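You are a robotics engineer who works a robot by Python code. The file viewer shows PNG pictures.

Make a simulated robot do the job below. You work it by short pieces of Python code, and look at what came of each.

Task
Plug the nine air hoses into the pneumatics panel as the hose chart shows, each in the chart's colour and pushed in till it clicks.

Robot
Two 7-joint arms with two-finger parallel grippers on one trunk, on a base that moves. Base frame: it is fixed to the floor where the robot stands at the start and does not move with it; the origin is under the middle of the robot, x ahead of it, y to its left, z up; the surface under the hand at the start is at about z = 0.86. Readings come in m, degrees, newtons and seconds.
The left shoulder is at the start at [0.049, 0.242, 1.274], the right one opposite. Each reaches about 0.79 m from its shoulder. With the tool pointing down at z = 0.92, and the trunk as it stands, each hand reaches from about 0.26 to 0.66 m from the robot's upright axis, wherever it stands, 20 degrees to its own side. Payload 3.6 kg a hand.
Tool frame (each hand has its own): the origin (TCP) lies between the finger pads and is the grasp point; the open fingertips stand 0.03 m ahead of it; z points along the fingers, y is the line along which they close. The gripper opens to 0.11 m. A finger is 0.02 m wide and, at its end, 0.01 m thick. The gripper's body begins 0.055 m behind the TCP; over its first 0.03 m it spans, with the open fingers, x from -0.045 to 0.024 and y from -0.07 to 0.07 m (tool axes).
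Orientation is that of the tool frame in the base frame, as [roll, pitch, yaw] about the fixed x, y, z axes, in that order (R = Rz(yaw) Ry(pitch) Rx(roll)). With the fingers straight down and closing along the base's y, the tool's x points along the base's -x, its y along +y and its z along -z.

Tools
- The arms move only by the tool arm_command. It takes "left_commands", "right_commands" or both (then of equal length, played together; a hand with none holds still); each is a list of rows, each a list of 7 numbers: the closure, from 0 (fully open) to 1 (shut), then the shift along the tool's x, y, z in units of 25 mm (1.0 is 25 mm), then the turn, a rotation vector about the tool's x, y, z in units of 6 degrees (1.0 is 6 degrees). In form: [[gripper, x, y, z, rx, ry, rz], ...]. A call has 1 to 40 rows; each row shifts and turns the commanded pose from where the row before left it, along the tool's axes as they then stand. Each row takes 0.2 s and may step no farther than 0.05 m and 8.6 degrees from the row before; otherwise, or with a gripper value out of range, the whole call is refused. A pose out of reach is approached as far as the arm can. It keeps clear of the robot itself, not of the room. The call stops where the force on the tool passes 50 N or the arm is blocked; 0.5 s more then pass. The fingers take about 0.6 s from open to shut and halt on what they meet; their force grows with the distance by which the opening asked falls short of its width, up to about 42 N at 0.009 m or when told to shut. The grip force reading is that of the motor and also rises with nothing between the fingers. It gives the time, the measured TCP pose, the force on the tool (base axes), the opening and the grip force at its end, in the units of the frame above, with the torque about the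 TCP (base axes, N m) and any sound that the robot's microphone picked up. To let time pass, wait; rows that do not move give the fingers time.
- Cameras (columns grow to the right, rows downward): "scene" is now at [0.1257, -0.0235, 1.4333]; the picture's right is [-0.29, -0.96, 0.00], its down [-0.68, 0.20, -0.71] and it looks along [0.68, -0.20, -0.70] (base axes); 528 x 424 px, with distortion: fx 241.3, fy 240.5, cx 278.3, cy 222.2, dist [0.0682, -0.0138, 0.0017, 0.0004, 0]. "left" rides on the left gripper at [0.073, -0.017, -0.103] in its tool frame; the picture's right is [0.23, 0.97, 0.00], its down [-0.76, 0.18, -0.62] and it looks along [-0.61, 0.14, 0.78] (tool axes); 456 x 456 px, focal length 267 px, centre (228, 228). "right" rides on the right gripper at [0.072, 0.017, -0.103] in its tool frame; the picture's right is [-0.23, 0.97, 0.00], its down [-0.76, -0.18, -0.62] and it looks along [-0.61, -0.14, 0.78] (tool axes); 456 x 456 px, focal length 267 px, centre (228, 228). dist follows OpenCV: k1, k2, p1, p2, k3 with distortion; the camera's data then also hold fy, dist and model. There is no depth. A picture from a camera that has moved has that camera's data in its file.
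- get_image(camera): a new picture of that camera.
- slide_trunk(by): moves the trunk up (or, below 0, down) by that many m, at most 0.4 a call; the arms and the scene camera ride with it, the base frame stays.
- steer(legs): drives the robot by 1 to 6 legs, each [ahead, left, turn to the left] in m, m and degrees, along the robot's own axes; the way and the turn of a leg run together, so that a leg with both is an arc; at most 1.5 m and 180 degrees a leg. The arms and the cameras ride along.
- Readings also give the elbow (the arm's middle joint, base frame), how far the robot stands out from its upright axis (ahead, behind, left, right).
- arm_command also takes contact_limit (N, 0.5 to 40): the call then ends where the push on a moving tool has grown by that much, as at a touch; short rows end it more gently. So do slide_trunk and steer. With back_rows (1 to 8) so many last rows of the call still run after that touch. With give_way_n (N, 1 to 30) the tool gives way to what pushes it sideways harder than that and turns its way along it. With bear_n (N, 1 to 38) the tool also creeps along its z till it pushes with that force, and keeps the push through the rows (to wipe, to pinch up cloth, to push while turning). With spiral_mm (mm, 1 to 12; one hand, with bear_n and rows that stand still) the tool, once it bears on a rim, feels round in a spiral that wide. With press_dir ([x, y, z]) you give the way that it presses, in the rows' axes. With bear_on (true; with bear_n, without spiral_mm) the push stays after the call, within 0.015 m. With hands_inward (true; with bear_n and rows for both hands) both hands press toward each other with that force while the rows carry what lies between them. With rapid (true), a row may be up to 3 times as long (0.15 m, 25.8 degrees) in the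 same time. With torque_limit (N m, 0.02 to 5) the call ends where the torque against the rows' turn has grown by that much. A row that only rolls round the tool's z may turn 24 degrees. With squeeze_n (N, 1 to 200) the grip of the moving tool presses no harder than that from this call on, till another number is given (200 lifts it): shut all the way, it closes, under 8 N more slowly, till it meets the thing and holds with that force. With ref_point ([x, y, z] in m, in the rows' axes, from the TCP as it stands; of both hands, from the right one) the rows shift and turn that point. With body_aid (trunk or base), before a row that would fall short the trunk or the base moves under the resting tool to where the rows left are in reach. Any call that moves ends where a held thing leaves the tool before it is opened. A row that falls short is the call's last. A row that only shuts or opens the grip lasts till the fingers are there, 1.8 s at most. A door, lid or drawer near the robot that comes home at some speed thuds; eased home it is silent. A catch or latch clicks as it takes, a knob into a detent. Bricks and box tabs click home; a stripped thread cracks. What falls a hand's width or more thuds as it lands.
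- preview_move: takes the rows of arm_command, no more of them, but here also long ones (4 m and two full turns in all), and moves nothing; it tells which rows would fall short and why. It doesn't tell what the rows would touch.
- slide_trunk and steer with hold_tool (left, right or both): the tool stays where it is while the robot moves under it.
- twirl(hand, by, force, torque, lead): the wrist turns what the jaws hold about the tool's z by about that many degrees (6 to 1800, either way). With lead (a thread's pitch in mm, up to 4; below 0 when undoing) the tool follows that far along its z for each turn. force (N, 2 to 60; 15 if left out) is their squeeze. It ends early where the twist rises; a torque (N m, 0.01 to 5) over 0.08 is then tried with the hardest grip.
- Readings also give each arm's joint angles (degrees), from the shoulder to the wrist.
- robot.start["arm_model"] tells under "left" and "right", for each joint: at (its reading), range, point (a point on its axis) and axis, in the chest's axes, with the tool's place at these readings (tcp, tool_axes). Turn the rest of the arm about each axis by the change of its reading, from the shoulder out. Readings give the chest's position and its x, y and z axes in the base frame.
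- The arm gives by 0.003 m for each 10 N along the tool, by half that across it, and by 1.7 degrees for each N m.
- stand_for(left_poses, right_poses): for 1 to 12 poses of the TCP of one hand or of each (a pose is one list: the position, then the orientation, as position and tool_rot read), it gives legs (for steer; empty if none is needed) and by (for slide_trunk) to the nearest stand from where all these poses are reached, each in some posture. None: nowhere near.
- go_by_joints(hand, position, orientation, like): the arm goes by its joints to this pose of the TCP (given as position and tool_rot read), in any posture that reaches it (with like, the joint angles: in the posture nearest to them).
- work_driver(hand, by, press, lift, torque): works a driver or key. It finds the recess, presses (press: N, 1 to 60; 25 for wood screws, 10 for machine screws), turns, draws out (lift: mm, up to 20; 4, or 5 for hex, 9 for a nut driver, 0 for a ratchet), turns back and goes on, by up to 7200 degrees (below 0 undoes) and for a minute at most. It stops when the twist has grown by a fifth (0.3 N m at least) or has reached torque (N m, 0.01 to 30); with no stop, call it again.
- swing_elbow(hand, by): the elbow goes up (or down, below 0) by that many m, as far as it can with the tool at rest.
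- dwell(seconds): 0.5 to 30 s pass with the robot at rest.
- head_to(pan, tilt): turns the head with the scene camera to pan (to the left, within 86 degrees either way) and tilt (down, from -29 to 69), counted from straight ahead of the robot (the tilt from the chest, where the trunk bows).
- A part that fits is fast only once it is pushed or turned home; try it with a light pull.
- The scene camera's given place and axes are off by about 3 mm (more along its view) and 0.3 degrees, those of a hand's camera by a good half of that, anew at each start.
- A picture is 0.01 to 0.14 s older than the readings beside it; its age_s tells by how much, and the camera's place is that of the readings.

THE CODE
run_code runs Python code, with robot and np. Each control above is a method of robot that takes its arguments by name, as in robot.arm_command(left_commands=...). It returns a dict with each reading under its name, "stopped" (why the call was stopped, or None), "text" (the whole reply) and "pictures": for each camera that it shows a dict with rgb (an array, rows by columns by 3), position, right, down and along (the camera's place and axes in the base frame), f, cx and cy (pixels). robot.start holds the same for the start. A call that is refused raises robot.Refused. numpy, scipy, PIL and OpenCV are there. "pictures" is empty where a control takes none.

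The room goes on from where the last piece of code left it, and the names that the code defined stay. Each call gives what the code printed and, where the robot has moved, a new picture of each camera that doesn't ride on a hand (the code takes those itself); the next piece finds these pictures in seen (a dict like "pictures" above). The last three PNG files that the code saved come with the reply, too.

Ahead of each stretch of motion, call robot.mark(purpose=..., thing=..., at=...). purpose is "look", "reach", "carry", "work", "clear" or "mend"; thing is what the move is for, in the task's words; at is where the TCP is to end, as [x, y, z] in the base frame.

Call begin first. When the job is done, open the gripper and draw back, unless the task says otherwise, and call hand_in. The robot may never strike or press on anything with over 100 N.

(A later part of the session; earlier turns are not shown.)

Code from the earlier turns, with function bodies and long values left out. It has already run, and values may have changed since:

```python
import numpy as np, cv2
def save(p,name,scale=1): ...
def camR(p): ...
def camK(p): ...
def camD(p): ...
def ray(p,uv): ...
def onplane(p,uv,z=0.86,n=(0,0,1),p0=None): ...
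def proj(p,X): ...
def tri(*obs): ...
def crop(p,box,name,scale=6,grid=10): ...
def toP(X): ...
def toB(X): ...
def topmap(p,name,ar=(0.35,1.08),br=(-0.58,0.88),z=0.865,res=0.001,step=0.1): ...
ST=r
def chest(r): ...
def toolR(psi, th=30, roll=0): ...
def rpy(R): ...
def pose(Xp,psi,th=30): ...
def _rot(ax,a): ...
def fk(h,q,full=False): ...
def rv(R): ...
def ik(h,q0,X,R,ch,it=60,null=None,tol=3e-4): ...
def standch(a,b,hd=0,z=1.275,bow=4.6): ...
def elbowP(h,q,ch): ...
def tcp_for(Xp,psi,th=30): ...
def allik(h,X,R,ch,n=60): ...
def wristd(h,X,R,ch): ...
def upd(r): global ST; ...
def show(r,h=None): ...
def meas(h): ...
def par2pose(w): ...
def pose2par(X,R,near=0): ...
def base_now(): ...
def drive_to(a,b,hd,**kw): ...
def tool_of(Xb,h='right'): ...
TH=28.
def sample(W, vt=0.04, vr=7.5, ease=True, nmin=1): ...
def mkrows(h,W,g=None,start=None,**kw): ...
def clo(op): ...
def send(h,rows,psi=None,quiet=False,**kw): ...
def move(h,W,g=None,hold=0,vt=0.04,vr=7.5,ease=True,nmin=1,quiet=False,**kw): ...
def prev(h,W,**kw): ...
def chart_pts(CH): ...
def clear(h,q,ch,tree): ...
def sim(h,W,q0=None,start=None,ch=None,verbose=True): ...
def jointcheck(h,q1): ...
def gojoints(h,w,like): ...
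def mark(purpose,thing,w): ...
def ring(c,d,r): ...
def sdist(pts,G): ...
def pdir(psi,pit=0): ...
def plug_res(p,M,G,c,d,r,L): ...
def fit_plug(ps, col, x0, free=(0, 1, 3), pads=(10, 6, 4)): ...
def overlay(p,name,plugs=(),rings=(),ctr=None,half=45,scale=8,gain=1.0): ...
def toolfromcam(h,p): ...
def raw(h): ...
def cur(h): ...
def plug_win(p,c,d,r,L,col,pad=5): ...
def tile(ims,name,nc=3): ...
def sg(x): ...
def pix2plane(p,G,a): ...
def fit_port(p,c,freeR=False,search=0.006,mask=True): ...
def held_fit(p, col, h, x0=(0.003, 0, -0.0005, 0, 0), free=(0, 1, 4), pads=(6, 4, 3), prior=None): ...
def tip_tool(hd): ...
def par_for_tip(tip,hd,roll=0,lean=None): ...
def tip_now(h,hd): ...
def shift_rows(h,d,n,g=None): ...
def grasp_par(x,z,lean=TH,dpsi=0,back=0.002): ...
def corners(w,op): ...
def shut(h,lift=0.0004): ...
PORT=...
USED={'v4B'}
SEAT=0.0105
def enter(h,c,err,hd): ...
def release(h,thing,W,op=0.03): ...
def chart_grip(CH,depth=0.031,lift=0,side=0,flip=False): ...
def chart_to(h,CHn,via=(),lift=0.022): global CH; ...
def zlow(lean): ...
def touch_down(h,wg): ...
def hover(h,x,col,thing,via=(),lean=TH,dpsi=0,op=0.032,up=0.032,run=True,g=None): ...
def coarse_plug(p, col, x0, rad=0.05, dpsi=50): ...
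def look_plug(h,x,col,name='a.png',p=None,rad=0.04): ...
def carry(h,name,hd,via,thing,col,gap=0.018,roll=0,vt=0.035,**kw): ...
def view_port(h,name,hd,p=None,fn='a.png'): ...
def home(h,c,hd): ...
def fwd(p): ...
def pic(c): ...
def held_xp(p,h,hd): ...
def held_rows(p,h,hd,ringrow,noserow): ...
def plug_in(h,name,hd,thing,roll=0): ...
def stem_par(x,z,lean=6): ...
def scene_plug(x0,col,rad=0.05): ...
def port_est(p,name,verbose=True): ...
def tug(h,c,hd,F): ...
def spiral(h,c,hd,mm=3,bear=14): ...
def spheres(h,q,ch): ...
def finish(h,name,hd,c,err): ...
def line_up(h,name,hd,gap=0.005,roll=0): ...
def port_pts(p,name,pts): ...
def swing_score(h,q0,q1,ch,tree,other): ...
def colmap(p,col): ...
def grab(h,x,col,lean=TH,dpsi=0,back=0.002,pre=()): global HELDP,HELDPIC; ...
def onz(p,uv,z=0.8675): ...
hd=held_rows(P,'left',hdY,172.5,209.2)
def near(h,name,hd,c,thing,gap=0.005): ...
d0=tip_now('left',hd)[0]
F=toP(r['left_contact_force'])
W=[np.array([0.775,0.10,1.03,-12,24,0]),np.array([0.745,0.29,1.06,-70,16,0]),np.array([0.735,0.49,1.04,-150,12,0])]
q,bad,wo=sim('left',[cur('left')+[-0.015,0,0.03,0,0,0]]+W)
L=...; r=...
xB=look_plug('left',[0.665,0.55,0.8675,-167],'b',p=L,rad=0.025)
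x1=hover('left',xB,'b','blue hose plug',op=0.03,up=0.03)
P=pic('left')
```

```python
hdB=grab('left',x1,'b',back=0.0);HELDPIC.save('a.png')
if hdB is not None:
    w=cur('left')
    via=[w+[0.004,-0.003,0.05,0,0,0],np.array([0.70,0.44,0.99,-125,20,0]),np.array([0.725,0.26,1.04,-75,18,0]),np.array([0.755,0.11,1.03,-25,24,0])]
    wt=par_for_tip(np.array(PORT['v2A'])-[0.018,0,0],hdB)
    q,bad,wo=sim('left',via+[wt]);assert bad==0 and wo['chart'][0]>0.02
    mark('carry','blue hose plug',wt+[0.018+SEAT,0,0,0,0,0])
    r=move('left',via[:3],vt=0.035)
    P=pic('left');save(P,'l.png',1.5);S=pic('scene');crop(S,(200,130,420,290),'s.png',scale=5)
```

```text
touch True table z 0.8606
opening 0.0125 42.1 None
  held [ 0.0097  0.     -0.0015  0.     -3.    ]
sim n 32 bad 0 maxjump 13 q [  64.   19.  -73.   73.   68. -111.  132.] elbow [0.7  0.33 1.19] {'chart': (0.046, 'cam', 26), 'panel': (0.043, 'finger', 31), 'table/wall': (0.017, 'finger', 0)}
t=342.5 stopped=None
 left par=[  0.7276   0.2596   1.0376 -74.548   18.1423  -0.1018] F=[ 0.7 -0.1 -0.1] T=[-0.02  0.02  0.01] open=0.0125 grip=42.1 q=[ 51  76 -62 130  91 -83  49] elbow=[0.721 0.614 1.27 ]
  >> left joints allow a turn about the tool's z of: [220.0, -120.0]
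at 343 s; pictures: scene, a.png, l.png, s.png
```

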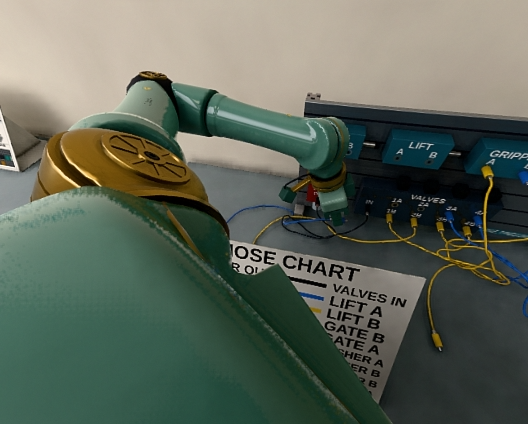

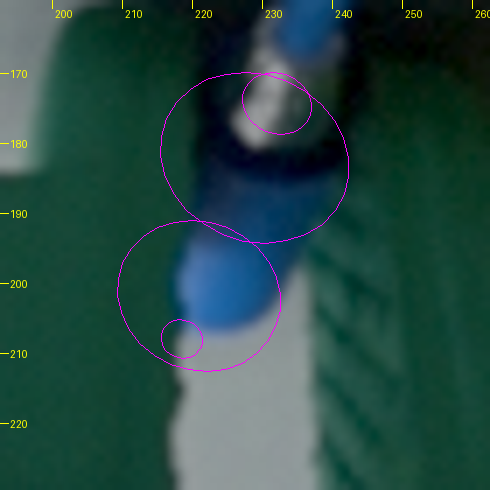

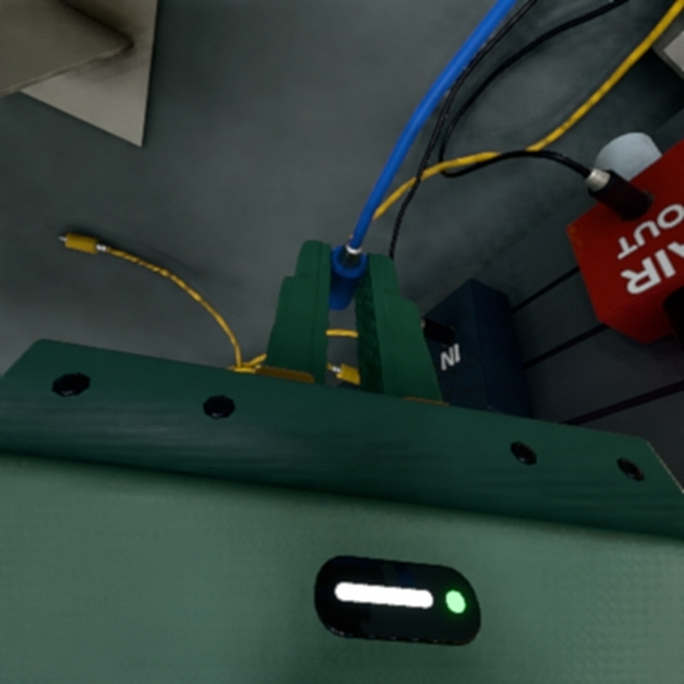

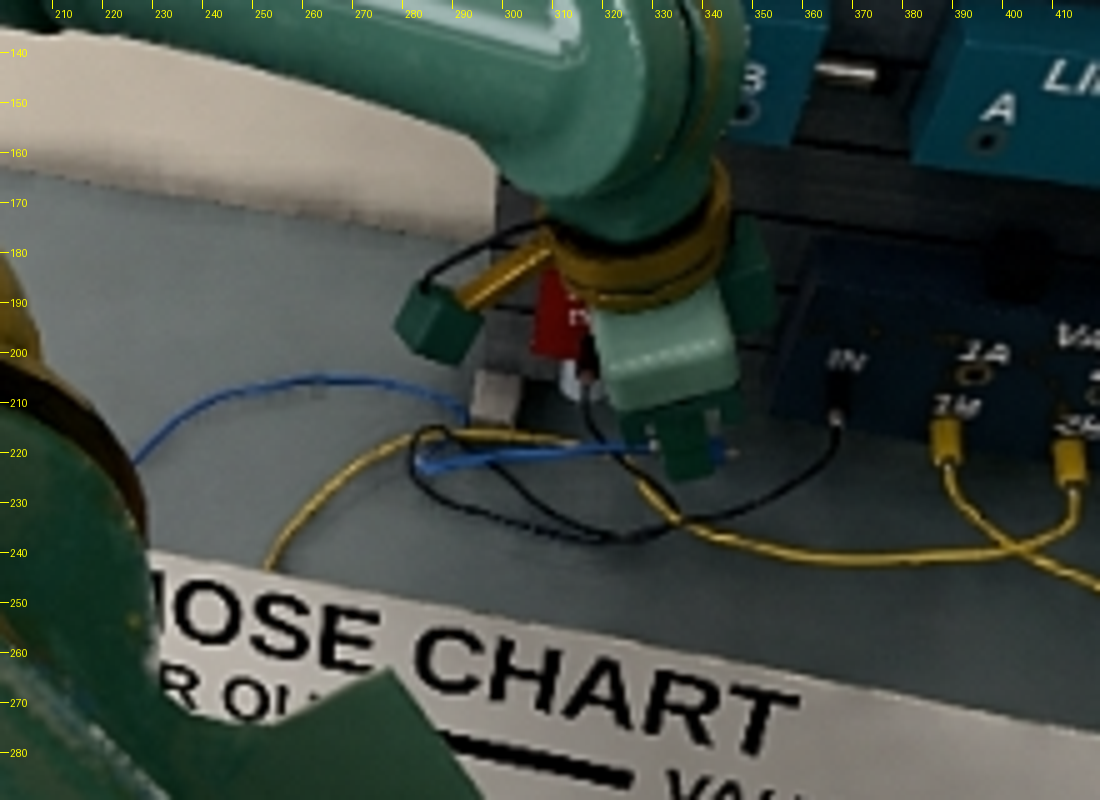

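```python
hdB=np.array([0.003,0,-0.0015,0,-1.5])
PORT['v2A']=tuple(np.array(PORT['v2A'])+[0,-0.0013,0.001]);PORT['v1A']=tuple(np.array(PORT['v1A'])+[0,-0.0005,0.0003])
P=carry('left','v2A',hdB,via[3:],'blue hose plug','b',vt=0.03)
S=pic('scene');crop(S,(200,130,460,290),'s.png',scale=4)
```

```text
sim n 15 bad 0 maxjump 10 q [  66.   20.  -72.   66.   68. -105.  123.] elbow [0.7  0.33 1.2 ] {'chart': (0.046, 'cam', 8), 'panel': (0.008, 'finger', 14), 'table/wall': (0.122, 'finger', 14)}
t=345.4 stopped=None
 left par=[ 0.813   0.0398  0.9891 -0.3256 29.5617 -0.1312] F=[ 0.6  0.1 -0.5] T=[-0.    0.02 -0.04] open=0.0124 grip=42.2 q=[  65   20  -73   72   69 -111  130] elbow=[0.699 0.329 1.197]
  >> left joints allow a turn about the tool's z of: [300.0, -90.0]
  rings: v2A [-0.2 -0.9] 0.92 174 | v1A [-2.2  0. ] 0.92 502 -> [ 0.  -2.2  0. ]
  held now (array([ 0.0027, -0.0007, -0.0015,  0.    ,  7.4463]), 0.347)
at 345 s; pictures: scene, a.png, s.png
```

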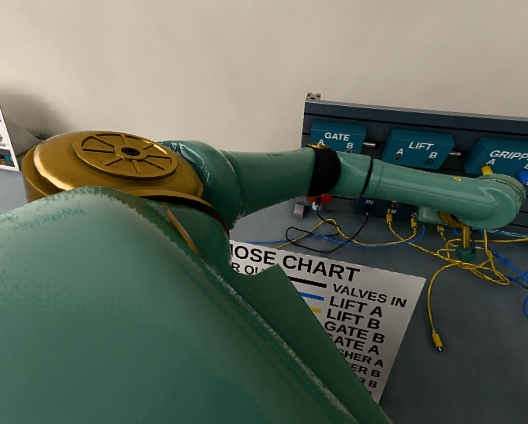

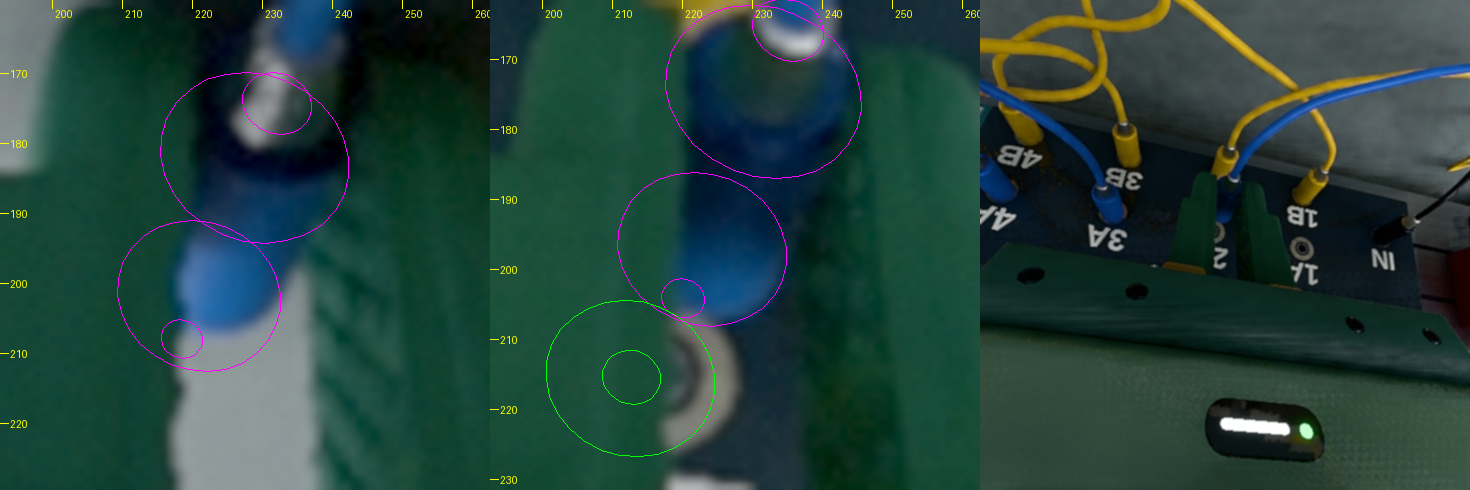

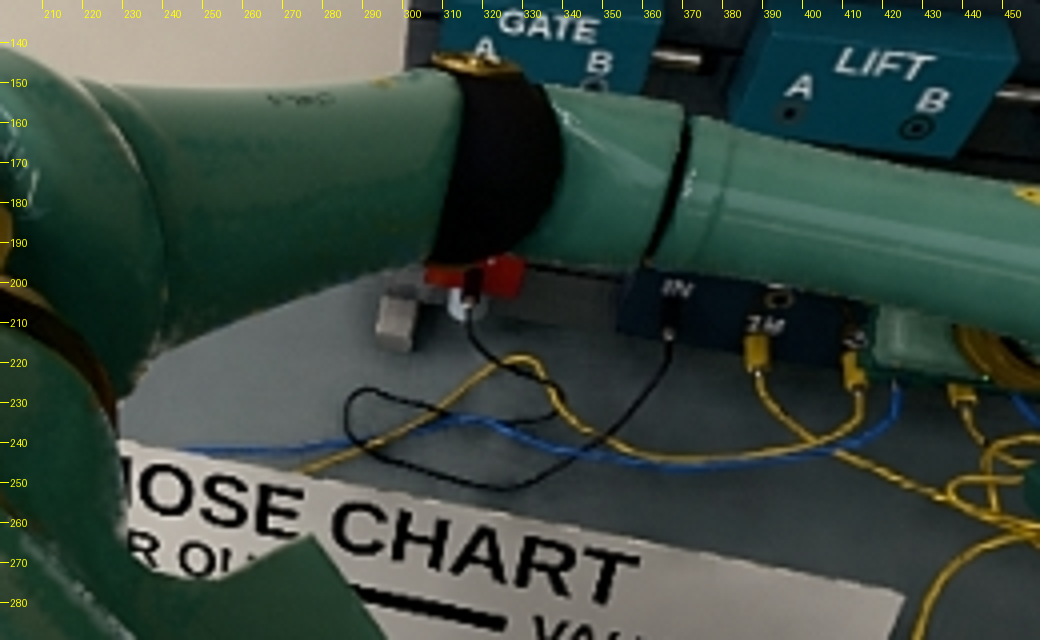

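```python
hd=held_rows(P,'left',hdB,169.7,207.9)
c=port_pts(P,'v2A',[(223,207.3),(226.5,211),(228,216),(226.8,220.7),(223.5,224.3),(219.5,226.2)])
P=near('left','v2A',hd,c,'blue hose plug into valve 2A')
```

```text
held [ 0.0027  0.     -0.0015  0.     -1.2961]
  edge fit [ 0.  -0.5]
  rings: v2A [-0.7  0.1] 0.45 281 | v1A [-2.7  0.9] 0.87 584 -> [ 0.  -2.7  0.9]
err [4.936  0.9847 0.8922]
at 347 s; pictures: scene, a.png
```

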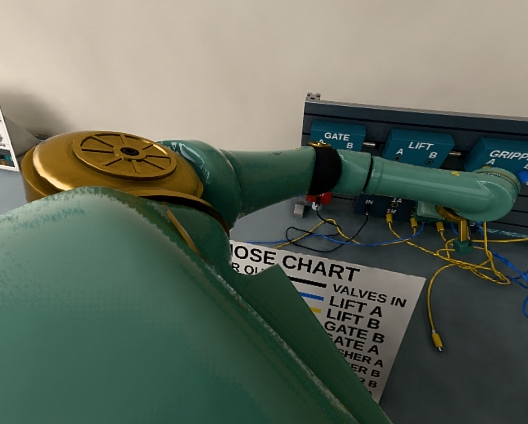

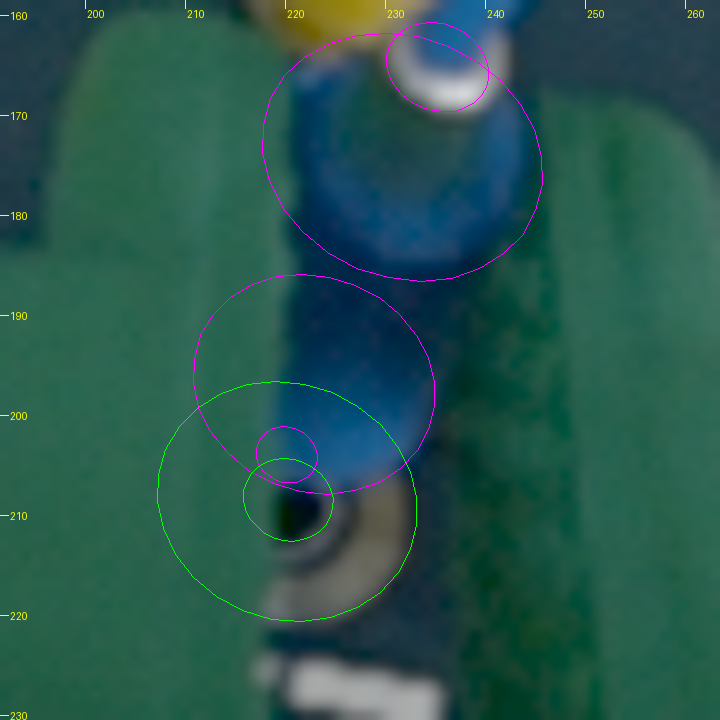

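```python
def tug(h,c,hd,F):
    back=max(0,-F[0])*0.00048+(0.0038 if h=='left' else 0.0027);d0=tip_now(h,hd)[0]
    r=send(h,shift_rows(h,(-back,0,0),2)+shift_rows(h,(0,0,0),2),quiet=True);F=toP(r[h+'_contact_force'])
    print('  tug F',F.round(1),'moved mm %.1f'%((tip_now(h,hd)[0]-d0)*1000),'heard',r.get('heard'));return r,F,tip_now(h,hd)[0]-d0
c=c+[0,-0.0006,0.0005];ok=finish('left','v2A',hd,c,c-tip_now('left',hd));print(ok,USED)
P=pic('left');save(P,'l.png',1.5)
```

```text
entered mm 1.0 F [-2.3  0.8 -1.7] False None
  home mm 9.8 F [-17.    3.1  -0.8] heard snap
  tug F [ 3.5 -3.6  0.3] moved mm -1.3 heard None
True {'v2B', 'v3B', 'pushA', 'v1B', 'vIN', 'v4B', 'gripB', 'v3A', 'air', 'v4A', 'pushB', 'gripA', 'v2A'}
at 350 s; pictures: scene, l.png
```

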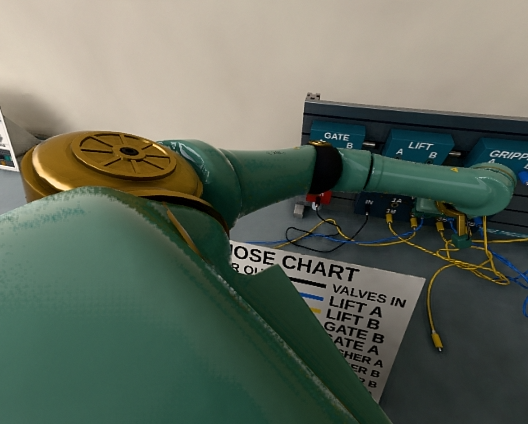

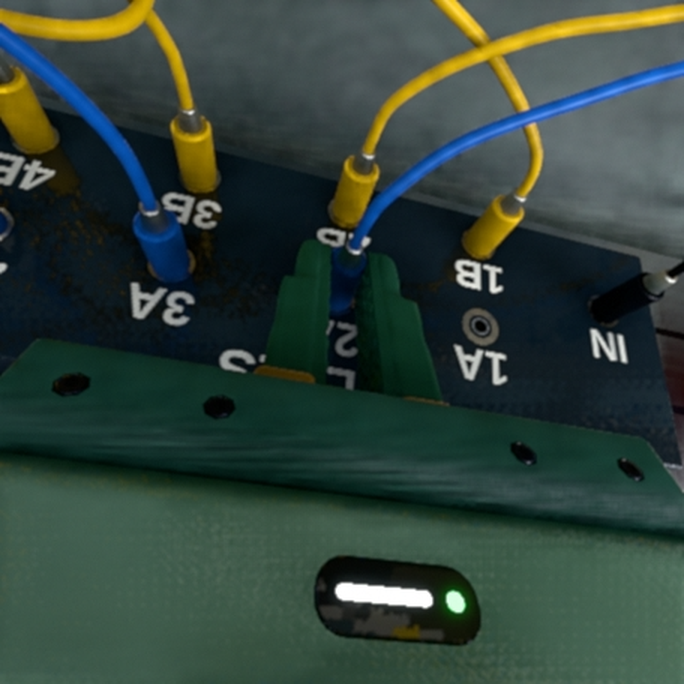

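```python
xL1=look_plug('left',[0.467,0.60,0.8675,-176],'b',p=L,rad=0.02)
xL2=look_plug('left',[0.46,0.637,0.8675,-176],'b',p=L,rad=0.02,name='b.png')
W=[np.array([0.775,0.10,1.05,-12,24,0]),np.array([0.745,0.29,1.07,-70,16,0]),np.array([0.72,0.52,1.05,-150,12,0])]
q,bad,wo=sim('left',[cur('left')+[-0.015,0,0.03,0,0,0]]+W)
wg=grasp_par(xL1,0.8606+zlow(TH))
W2=[np.array([0.60,0.61,0.98,-172,22,0]),wg+[0,0,0.03,0,0,0],wg]
sim('left',W2,q0=q,start=W[-1])
print(toP(chest(ST)[0]),ST['robot x, y, heading'],{k:v for k,v in ST.items() if 'stand' in k or 'reach' in k or 'out' in k})
```

```text
plug [   0.4783    0.5985    0.8675 -174.1241] fit 0.17 hand [   0.733    0.49     1.043 -149.858   12.199   -0.115] [  66.   20.  -72.   67.   67. -105.  123.]
plug [   0.4708    0.637     0.8675 -172.9826] fit 0.20 hand [   0.733    0.49     1.043 -149.858   12.199   -0.115] [  66.   20.  -72.   67.   67. -105.  123.]
sim n 29 bad 0 maxjump 11 q [ 46. 118. -75. 126. 123. -67. -83.] elbow [0.6  0.72 1.42] {'chart': (0.064, 'cam', 5), 'panel': (0.015, 'finger', 0), 'table/wall': (0.136, 'finger', 0)}
sim n 13 bad 0 maxjump 9 q [  54.   96. -140.  124.   72.  -25.  -98.] elbow [0.66 0.7  1.32] {'chart': (0.057, 'body', 10), 'panel': (0.146, 'body', 0), 'table/wall': (0.004, 'finger', 12)}
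[0.2675 0.3088 1.3328] [0.312, 0.2632, -56.7] {"left joints allow a turn about the tool's z of": [300.0, -50.0], 'stands out': [0.641, 0.293, 0.397, 0.621]}
at 350 s; pictures: a.png, b.png
```

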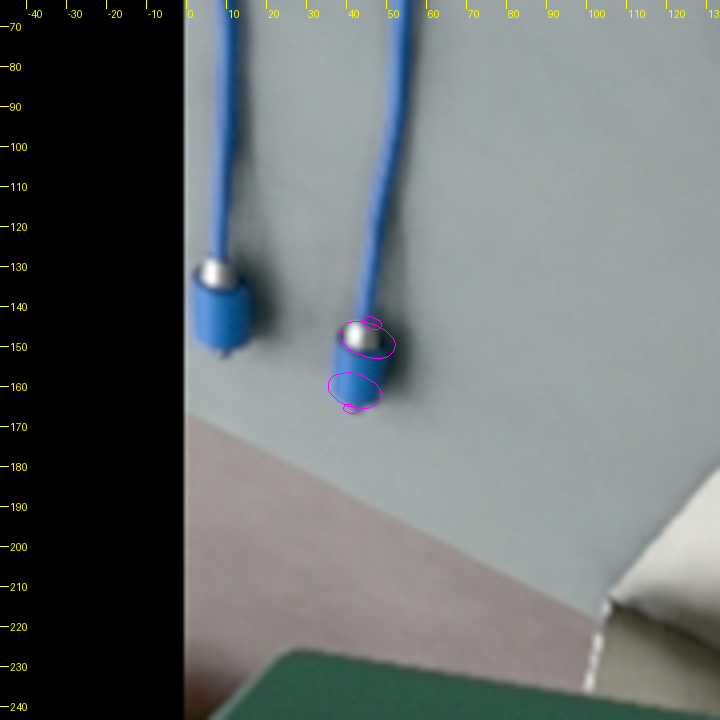

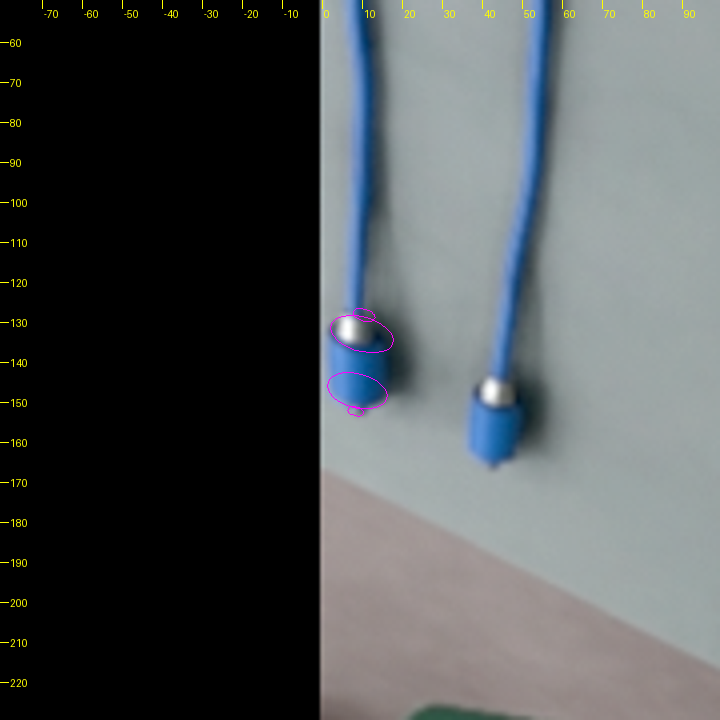

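```python
W=[np.array([0.775,0.10,1.05,-12,24,0]),np.array([0.745,0.29,1.07,-70,16,0]),np.array([0.72,0.53,1.04,-150,14,0])]
r=release('left','blue hose plug',W)
L=pic('left');S=pic('scene');save(L,'l.png',1.5);crop(S,(200,130,460,290),'s.png',scale=4);topmap(L,'t.png',ar=(0.4,0.95),br=(0.2,0.8),res=0.0006,step=0.05)
```

```text
t=356.1 stopped=None
 left par=[   0.7196    0.5297    1.0432 -149.7887   14.1139    0.1358] F=[0.1 0.6 0.7] T=[-0.01  0.03  0.  ] open=0.0303 grip=0.1 q=[ 48 118 -79 124 126 -67 -88] elbow=[0.598 0.731 1.417]
  >> left joints allow a turn about the tool's z of: [90.0, -310.0]
at 356 s; pictures: scene, l.png, s.png, t.png
```

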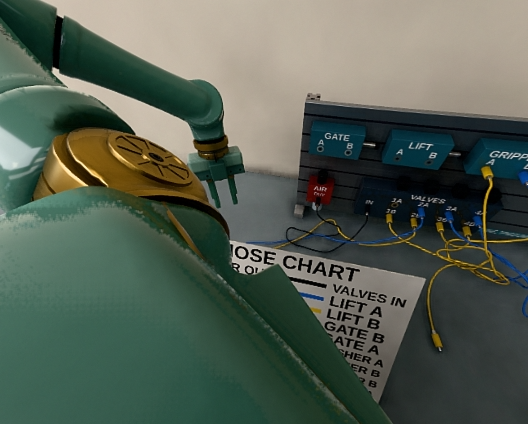

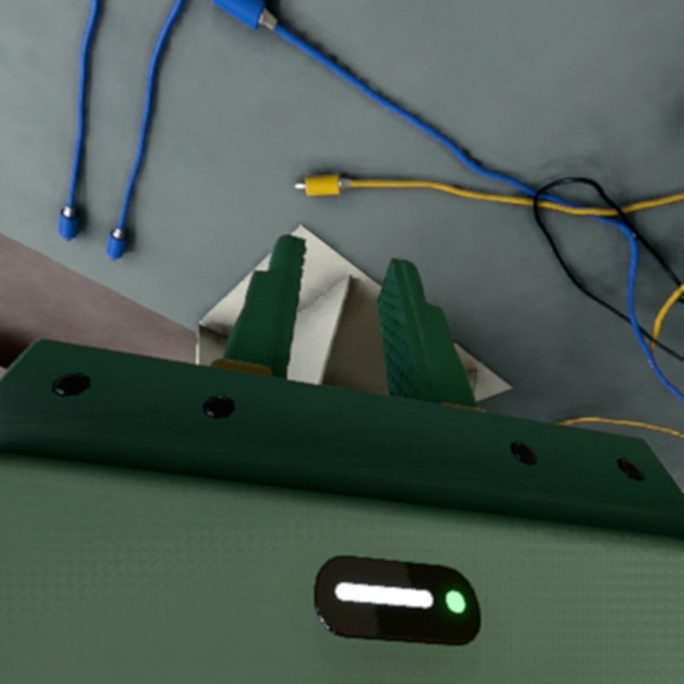

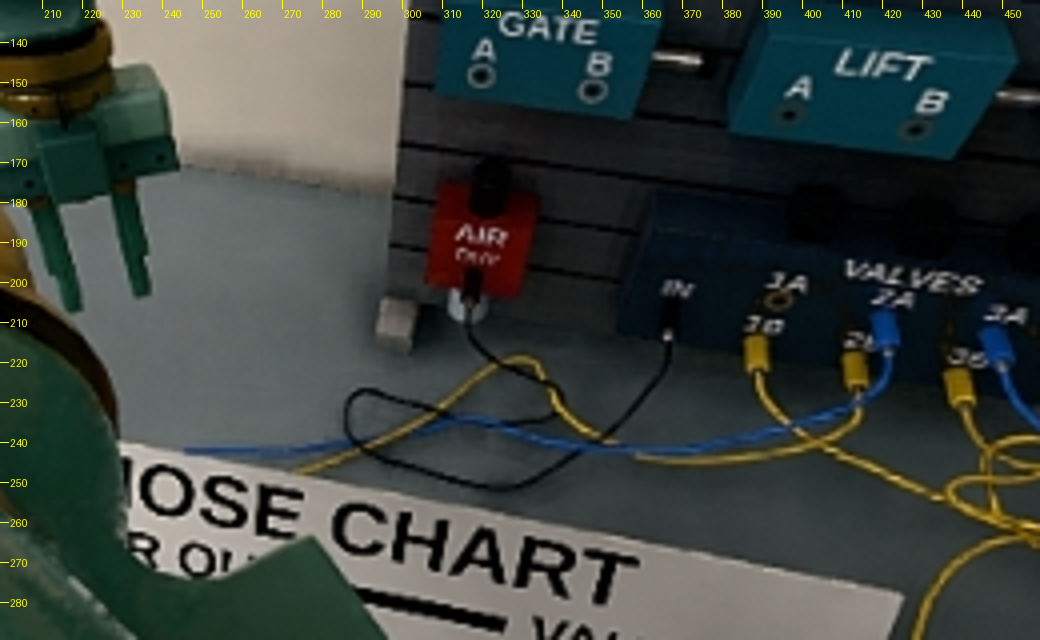

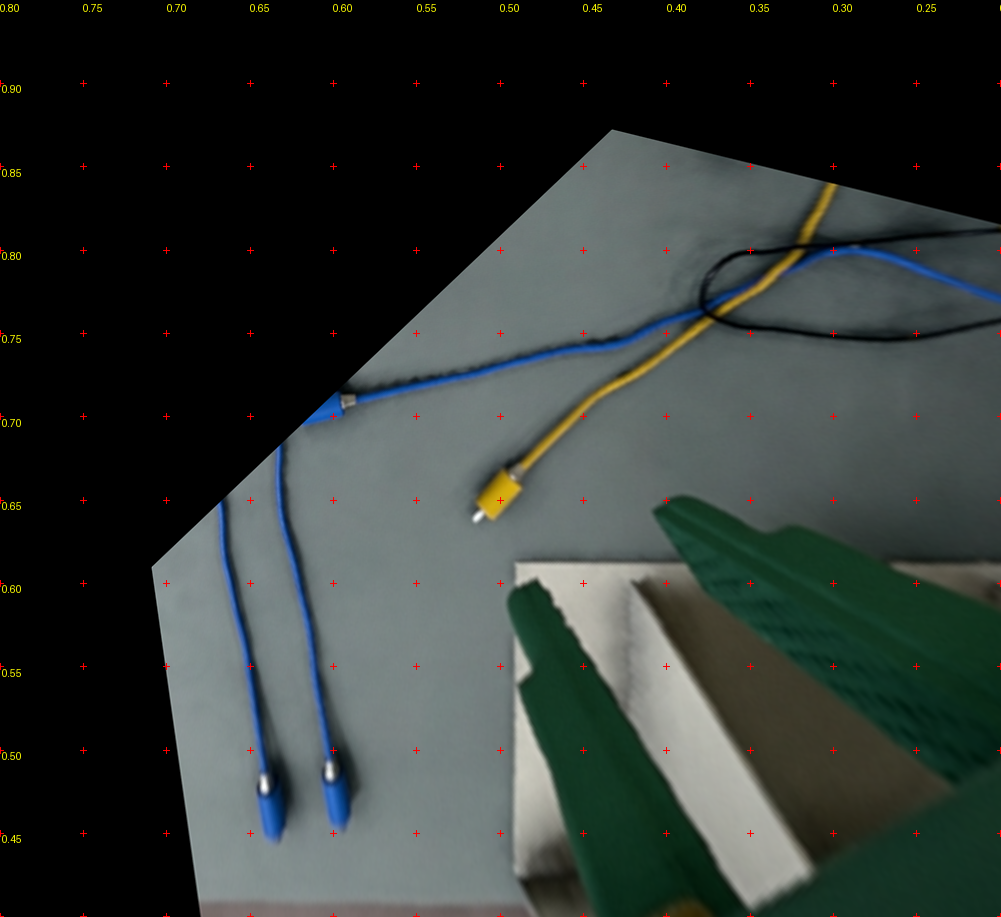

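```python
xL1=look_plug('left',[0.472,0.598,0.8675,-174],'b',p=L,rad=0.02)
xY2=look_plug('left',[0.652,0.50,0.8675,-224],'y',p=L,rad=0.025)
x1=hover('left',xL1,'b','blue hose plug',via=[np.array([0.60,0.605,0.98,-170,22,0])],op=0.028,up=0.03)
P=pic('left');save(P,'l.png',1.5)
```

```text
plug [   0.4783    0.5982    0.8675 -172.8247] fit 0.14 hand [   0.721    0.53     1.043 -149.872   14.009    0.165] [ 48. 118. -79. 124. 126. -67. -88.]
plug [   0.6556    0.5017    0.8675 -221.9088] fit 0.12 hand [   0.721    0.53     1.043 -149.872   14.009    0.165] [ 48. 118. -79. 124. 126. -67. -88.]
sim n 13 bad 0 maxjump 8 q [  54.   96. -140.  124.   73.  -25.  -98.] elbow [0.66 0.71 1.32] {'chart': (0.058, 'body', 10), 'panel': (0.152, 'body', 0), 'table/wall': (0.004, 'finger', 12)}
plug [   0.4754    0.6007    0.8675 -170.2865] fit 0.25 hand [   0.478    0.602    0.9   -173.047   28.245   -0.25 ] [  44.  103. -129.  130.   76.  -29. -101.]
at 358 s; pictures: scene, a.png, l.png
```

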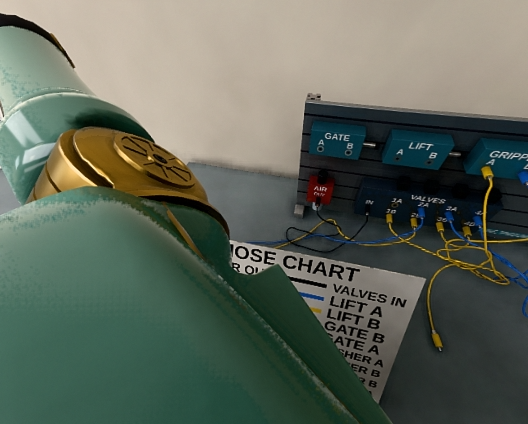

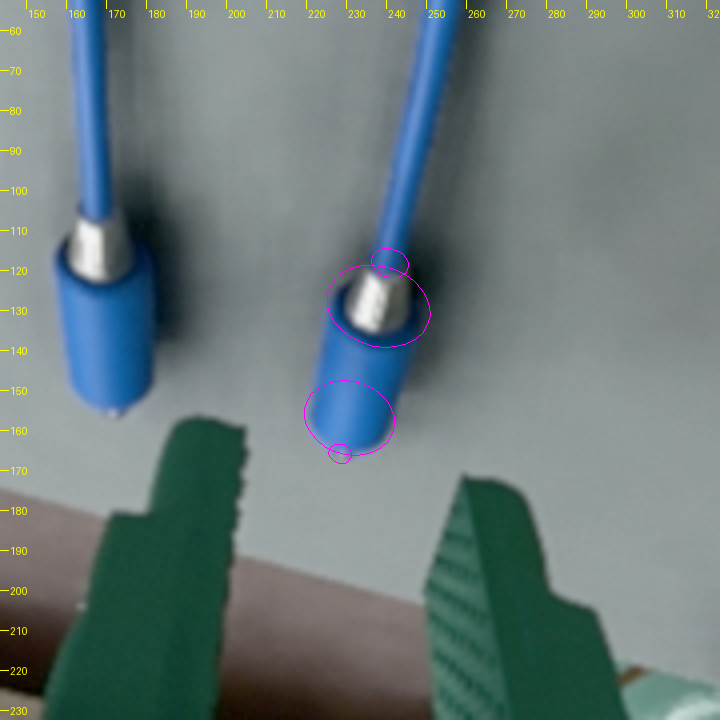

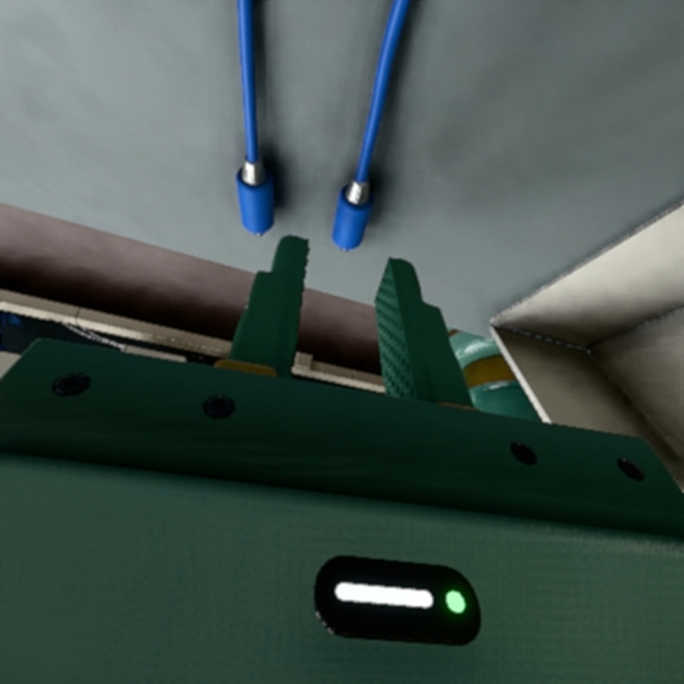

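```python
hdL=grab('left',x1,'b',back=0.0);HELDPIC.save('a.png')
if hdL is not None:
    hdL=np.array([0.003,0,-0.0015,0,-1.5])
    w=cur('left')
    via=[w+[0.012,0.002,0.05,0,0,0],np.array([0.60,0.605,1.02,-160,20,0]),np.array([0.705,0.53,1.07,-125,16,0]),np.array([0.73,0.33,1.07,-80,16,0]),np.array([0.765,0.17,1.04,-25,24,0])]
    wt=par_for_tip(np.array(PORT['v1A'])-[0.018,0,0],hdL)
    q,bad,wo=sim('left',via+[wt]);assert bad==0 and wo['chart'][0]>0.02
    mark('carry','blue hose plug',wt+[0.018+SEAT,0,0,0,0,0])
    r=move('left',via[:4],vt=0.035)
    P=pic('left');save(P,'l.png',1.5);S=pic('scene');crop(S,(200,130,420,290),'s.png',scale=5)
```

```text
touch True table z 0.8592
opening 0.0122 41.7 None
  held [ 0.009   0.     -0.0015  0.     -3.    ]
sim n 35 bad 5 maxjump 30 q [-64. 145.  35. 106.  79. -54. 139.] elbow [0.75 0.41 1.42] {'chart': (0.057, 'cam', 29), 'panel': (0.032, 'finger', 34), 'table/wall': (0.017, 'finger', 0)}
Traceback (most recent call last):
  File "code136", line 7, in <module>
    q,bad,wo=sim('left',via+[wt]);assert bad==0 and wo['chart'][0]>0.02
                                         ^^^^^^^^^^^^^^^^^^^^^^^^^^^^^^
AssertionError
at 361 s; pictures: scene, a.png
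```

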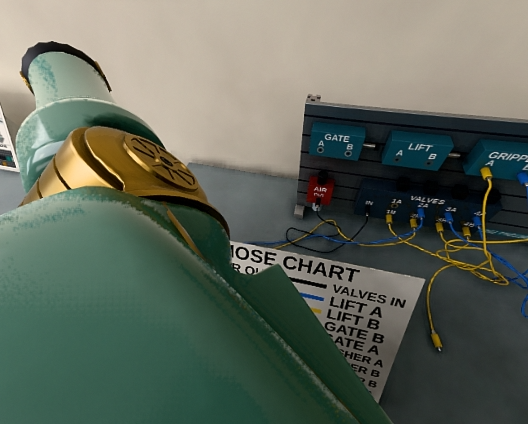

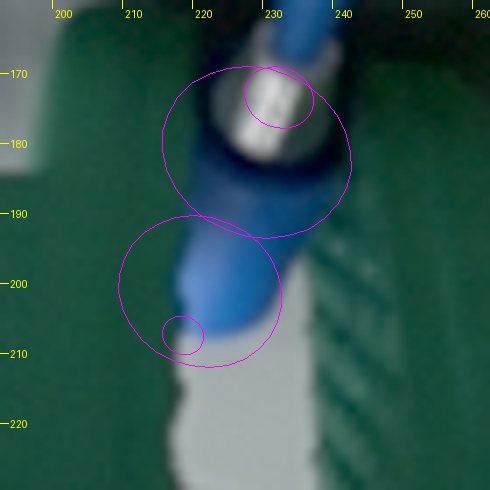

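```python
w=cur('left')
via=[w+[0.015,0.002,0.04,0,0,0],np.array([0.61,0.605,0.965,-168,22,0]),np.array([0.72,0.53,1.035,-135,16,0]),np.array([0.735,0.33,1.06,-80,16,0]),np.array([0.765,0.17,1.04,-25,24,0])]
q,bad,wo=sim('left',via+[wt]);t=prev('left',via+[wt])
if bad==0 and wo['chart'][0]>0.02 and 'every row' in t:
    mark('carry','blue hose plug',wt+[0.018+SEAT,0,0,0,0,0])
    r=move('left',via[:4],vt=0.035)
    P=pic('left');save(P,'l.png',1.5);S=pic('scene');crop(S,(200,130,420,290),'s.png',scale=5)
```

```text
sim n 36 bad 0 maxjump 15 q [  49.   27.  -55.   88.   63. -122.  129.] elbow [0.69 0.39 1.15] {'chart': (0.047, 'upper', 35), 'panel': (0.036, 'finger', 35), 'table/wall': (0.017, 'finger', 0)}
preview 29 rows: every row is in reach
t=366.2 stopped=None
 left par=[  0.7361   0.3275   1.0599 -79.7819  16.1455  -0.018 ] F=[-0.3 -0.4 -0.1] T=[ 0.01 -0.01  0.01] open=0.0122 grip=41.6 q=[ 13  90 -26 133  98 -74  31] elbow=[0.691 0.667 1.332]
  >> left joints allow a turn about the tool's z of: [200.0, -140.0]
at 366 s; pictures: scene, l.png, s.png
```

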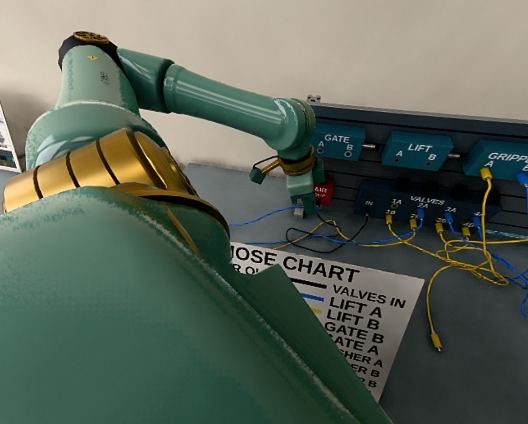

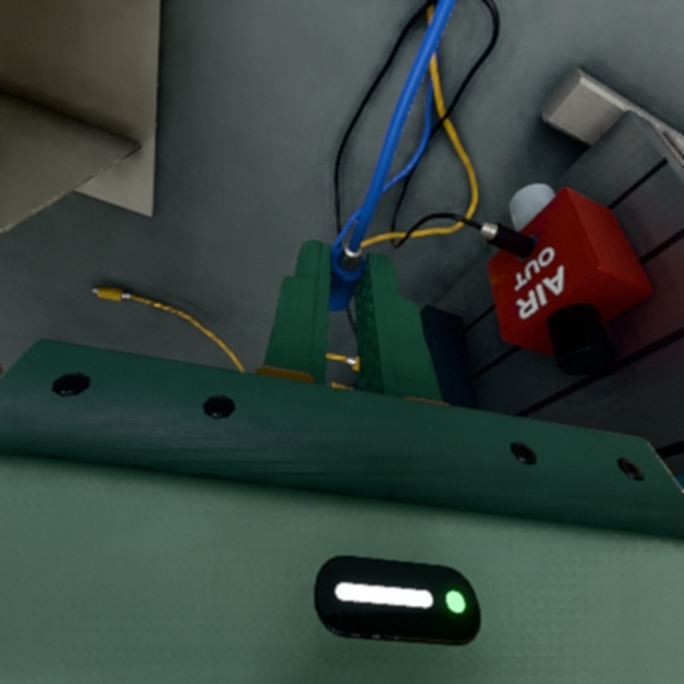

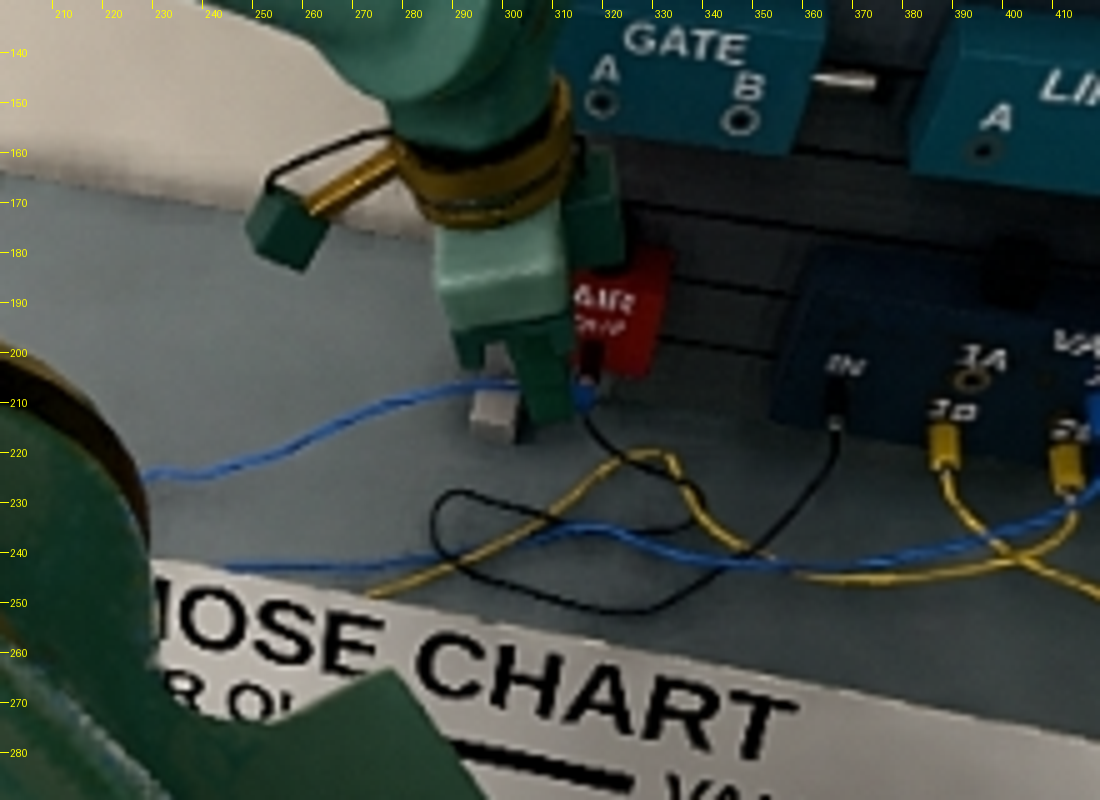

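```python
q,bad,wo=sim('left',via[4:]+[wt,wt+[0.03,0,0,0,0,0]])
if bad==0 and wo['chart'][0]>0.035:
    P=carry('left','v1A',hdL,via[4:],'blue hose plug','b',vt=0.03)
    S=pic('scene');crop(S,(200,130,460,290),'s.png',scale=4)
```

```text
sim n 16 bad 0 maxjump 11 q [  50.   27.  -52.   83.   60. -116.  121.] elbow [0.69 0.39 1.15] {'chart': (0.041, 'upper', 13), 'panel': (0.006, 'finger', 15), 'table/wall': (0.121, 'finger', 14)}
sim n 16 bad 0 maxjump 11 q [  50.   27.  -52.   83.   60. -117.  122.] elbow [0.69 0.39 1.15] {'chart': (0.041, 'upper', 13), 'panel': (0.008, 'finger', 15), 'table/wall': (0.121, 'finger', 14)}
t=369.2 stopped=None
 left par=[ 0.812   0.1076  0.9852  0.091  29.4072  0.1134] F=[ 0.8  0.2 -0.8] T=[ 0.   -0.02  0.  ] open=0.0122 grip=42.0 q=[  48   26  -52   89   62 -123  128] elbow=[0.687 0.392 1.143]
  >> left joints allow a turn about the tool's z of: [310.0, -90.0]
  rings: v1A [2.9 0.7] 0.78 229 -> [0.  2.9 0.7]
  held now (array([ 0.0079, -0.0003, -0.0015,  0.    , 11.5672]), 0.347)
at 369 s; pictures: scene, a.png, s.png
```

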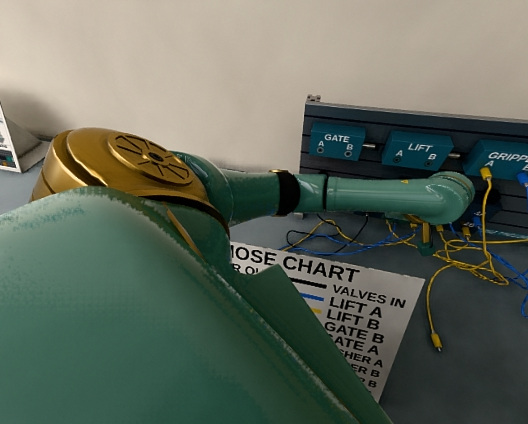

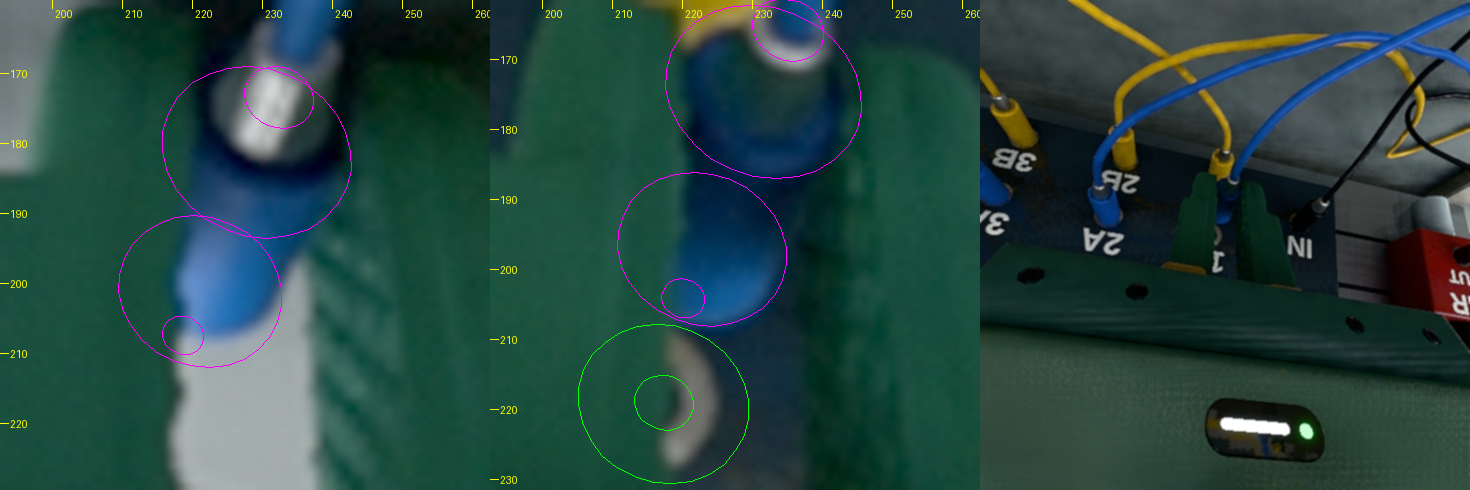

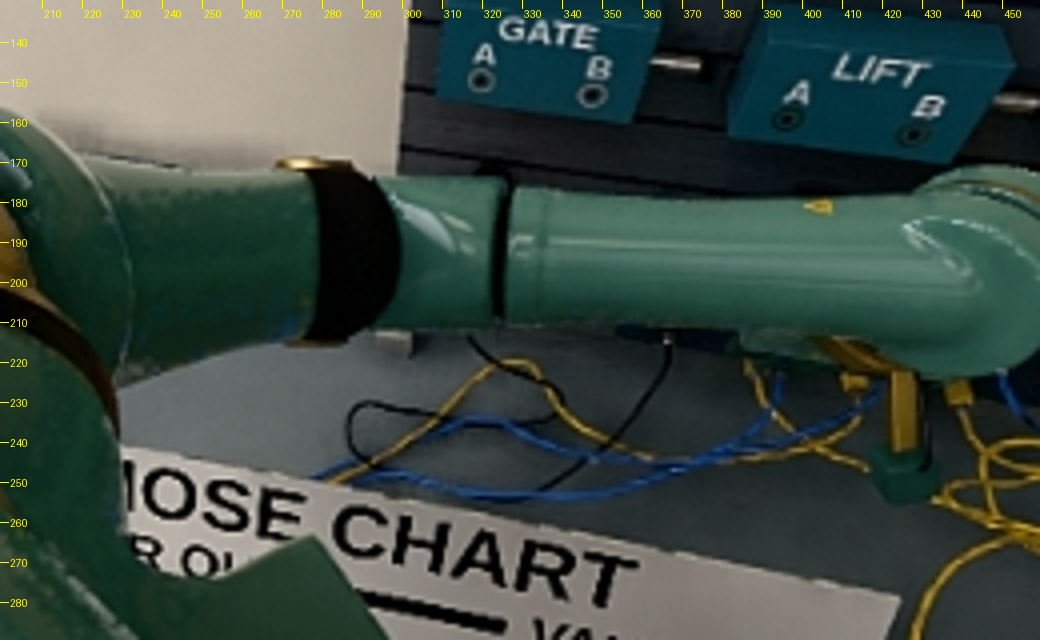

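```python
hd=held_rows(P,'left',hdL,171.5,208.2)
c=port_pts(P,'v1A',[(220,209.3),(223.3,213),(225,218),(224.2,222.3),(221.5,226),(218.5,228.3)])
P=near('left','v1A',hd,c,'blue hose plug into valve 1A')
```

```text
held [ 0.0035  0.     -0.0015  0.     -2.5679]
  edge fit [-0.5  0.3]
  rings: v1A [3.8 0.5] 0.43 335 -> [0. 0. 0.]
err [4.4896 0.2027 1.7574]
at 370 s; pictures: scene, a.png
```

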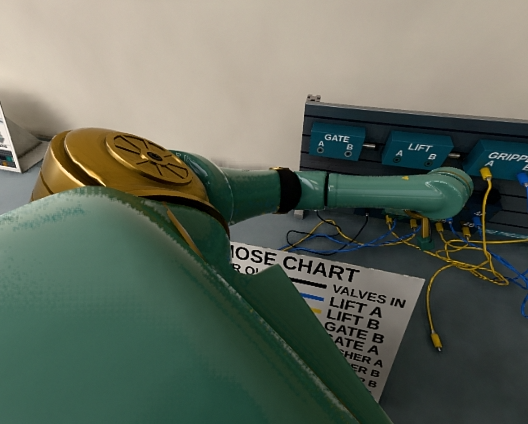

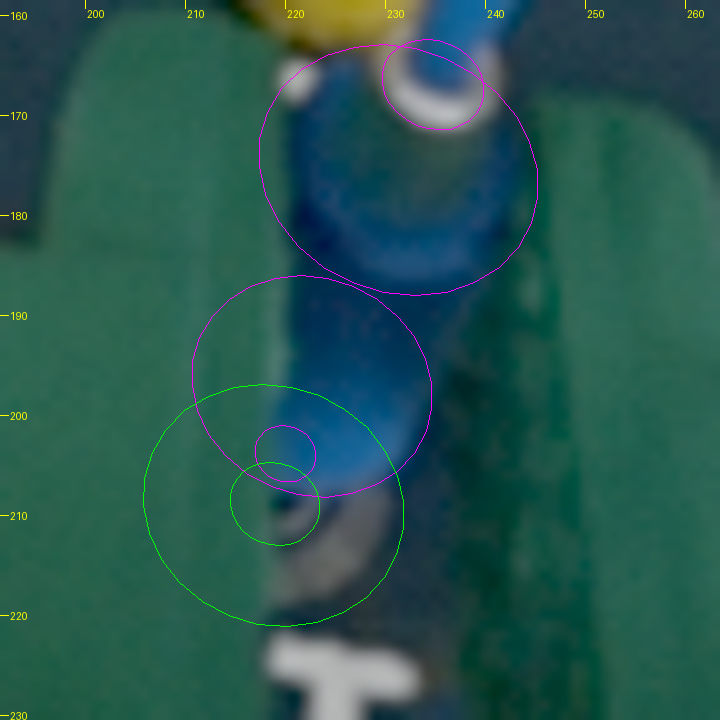

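```python
c=port_pts(P,'v1A',[(230.5,209),(229.2,213.5),(226.2,217),(222,219),(219,219.2)]);err=c-tip_now('left',hd);print(err*1000)
ok=finish('left','v1A',hd,c,err);print(ok,USED)
P=pic('left');save(P,'l.png',1.5)
```

```text
edge fit [-1.6 -0.8]
[ 4.4896 -0.8283  0.6599]
  entered mm 2.3 F [-1.8 -0.3 -1.3] False None
  home mm 9.9 F [-13.5   4.3  -0.5] heard snap
  tug F [ 5.7 -1.3 -1.9] moved mm -0.1 heard None
True {'v2B', 'v3B', 'pushA', 'v1B', 'vIN', 'v4B', 'v1A', 'gripB', 'v3A', 'air', 'v4A', 'pushB', 'gripA', 'v2A'}
at 374 s; pictures: scene, l.png
```

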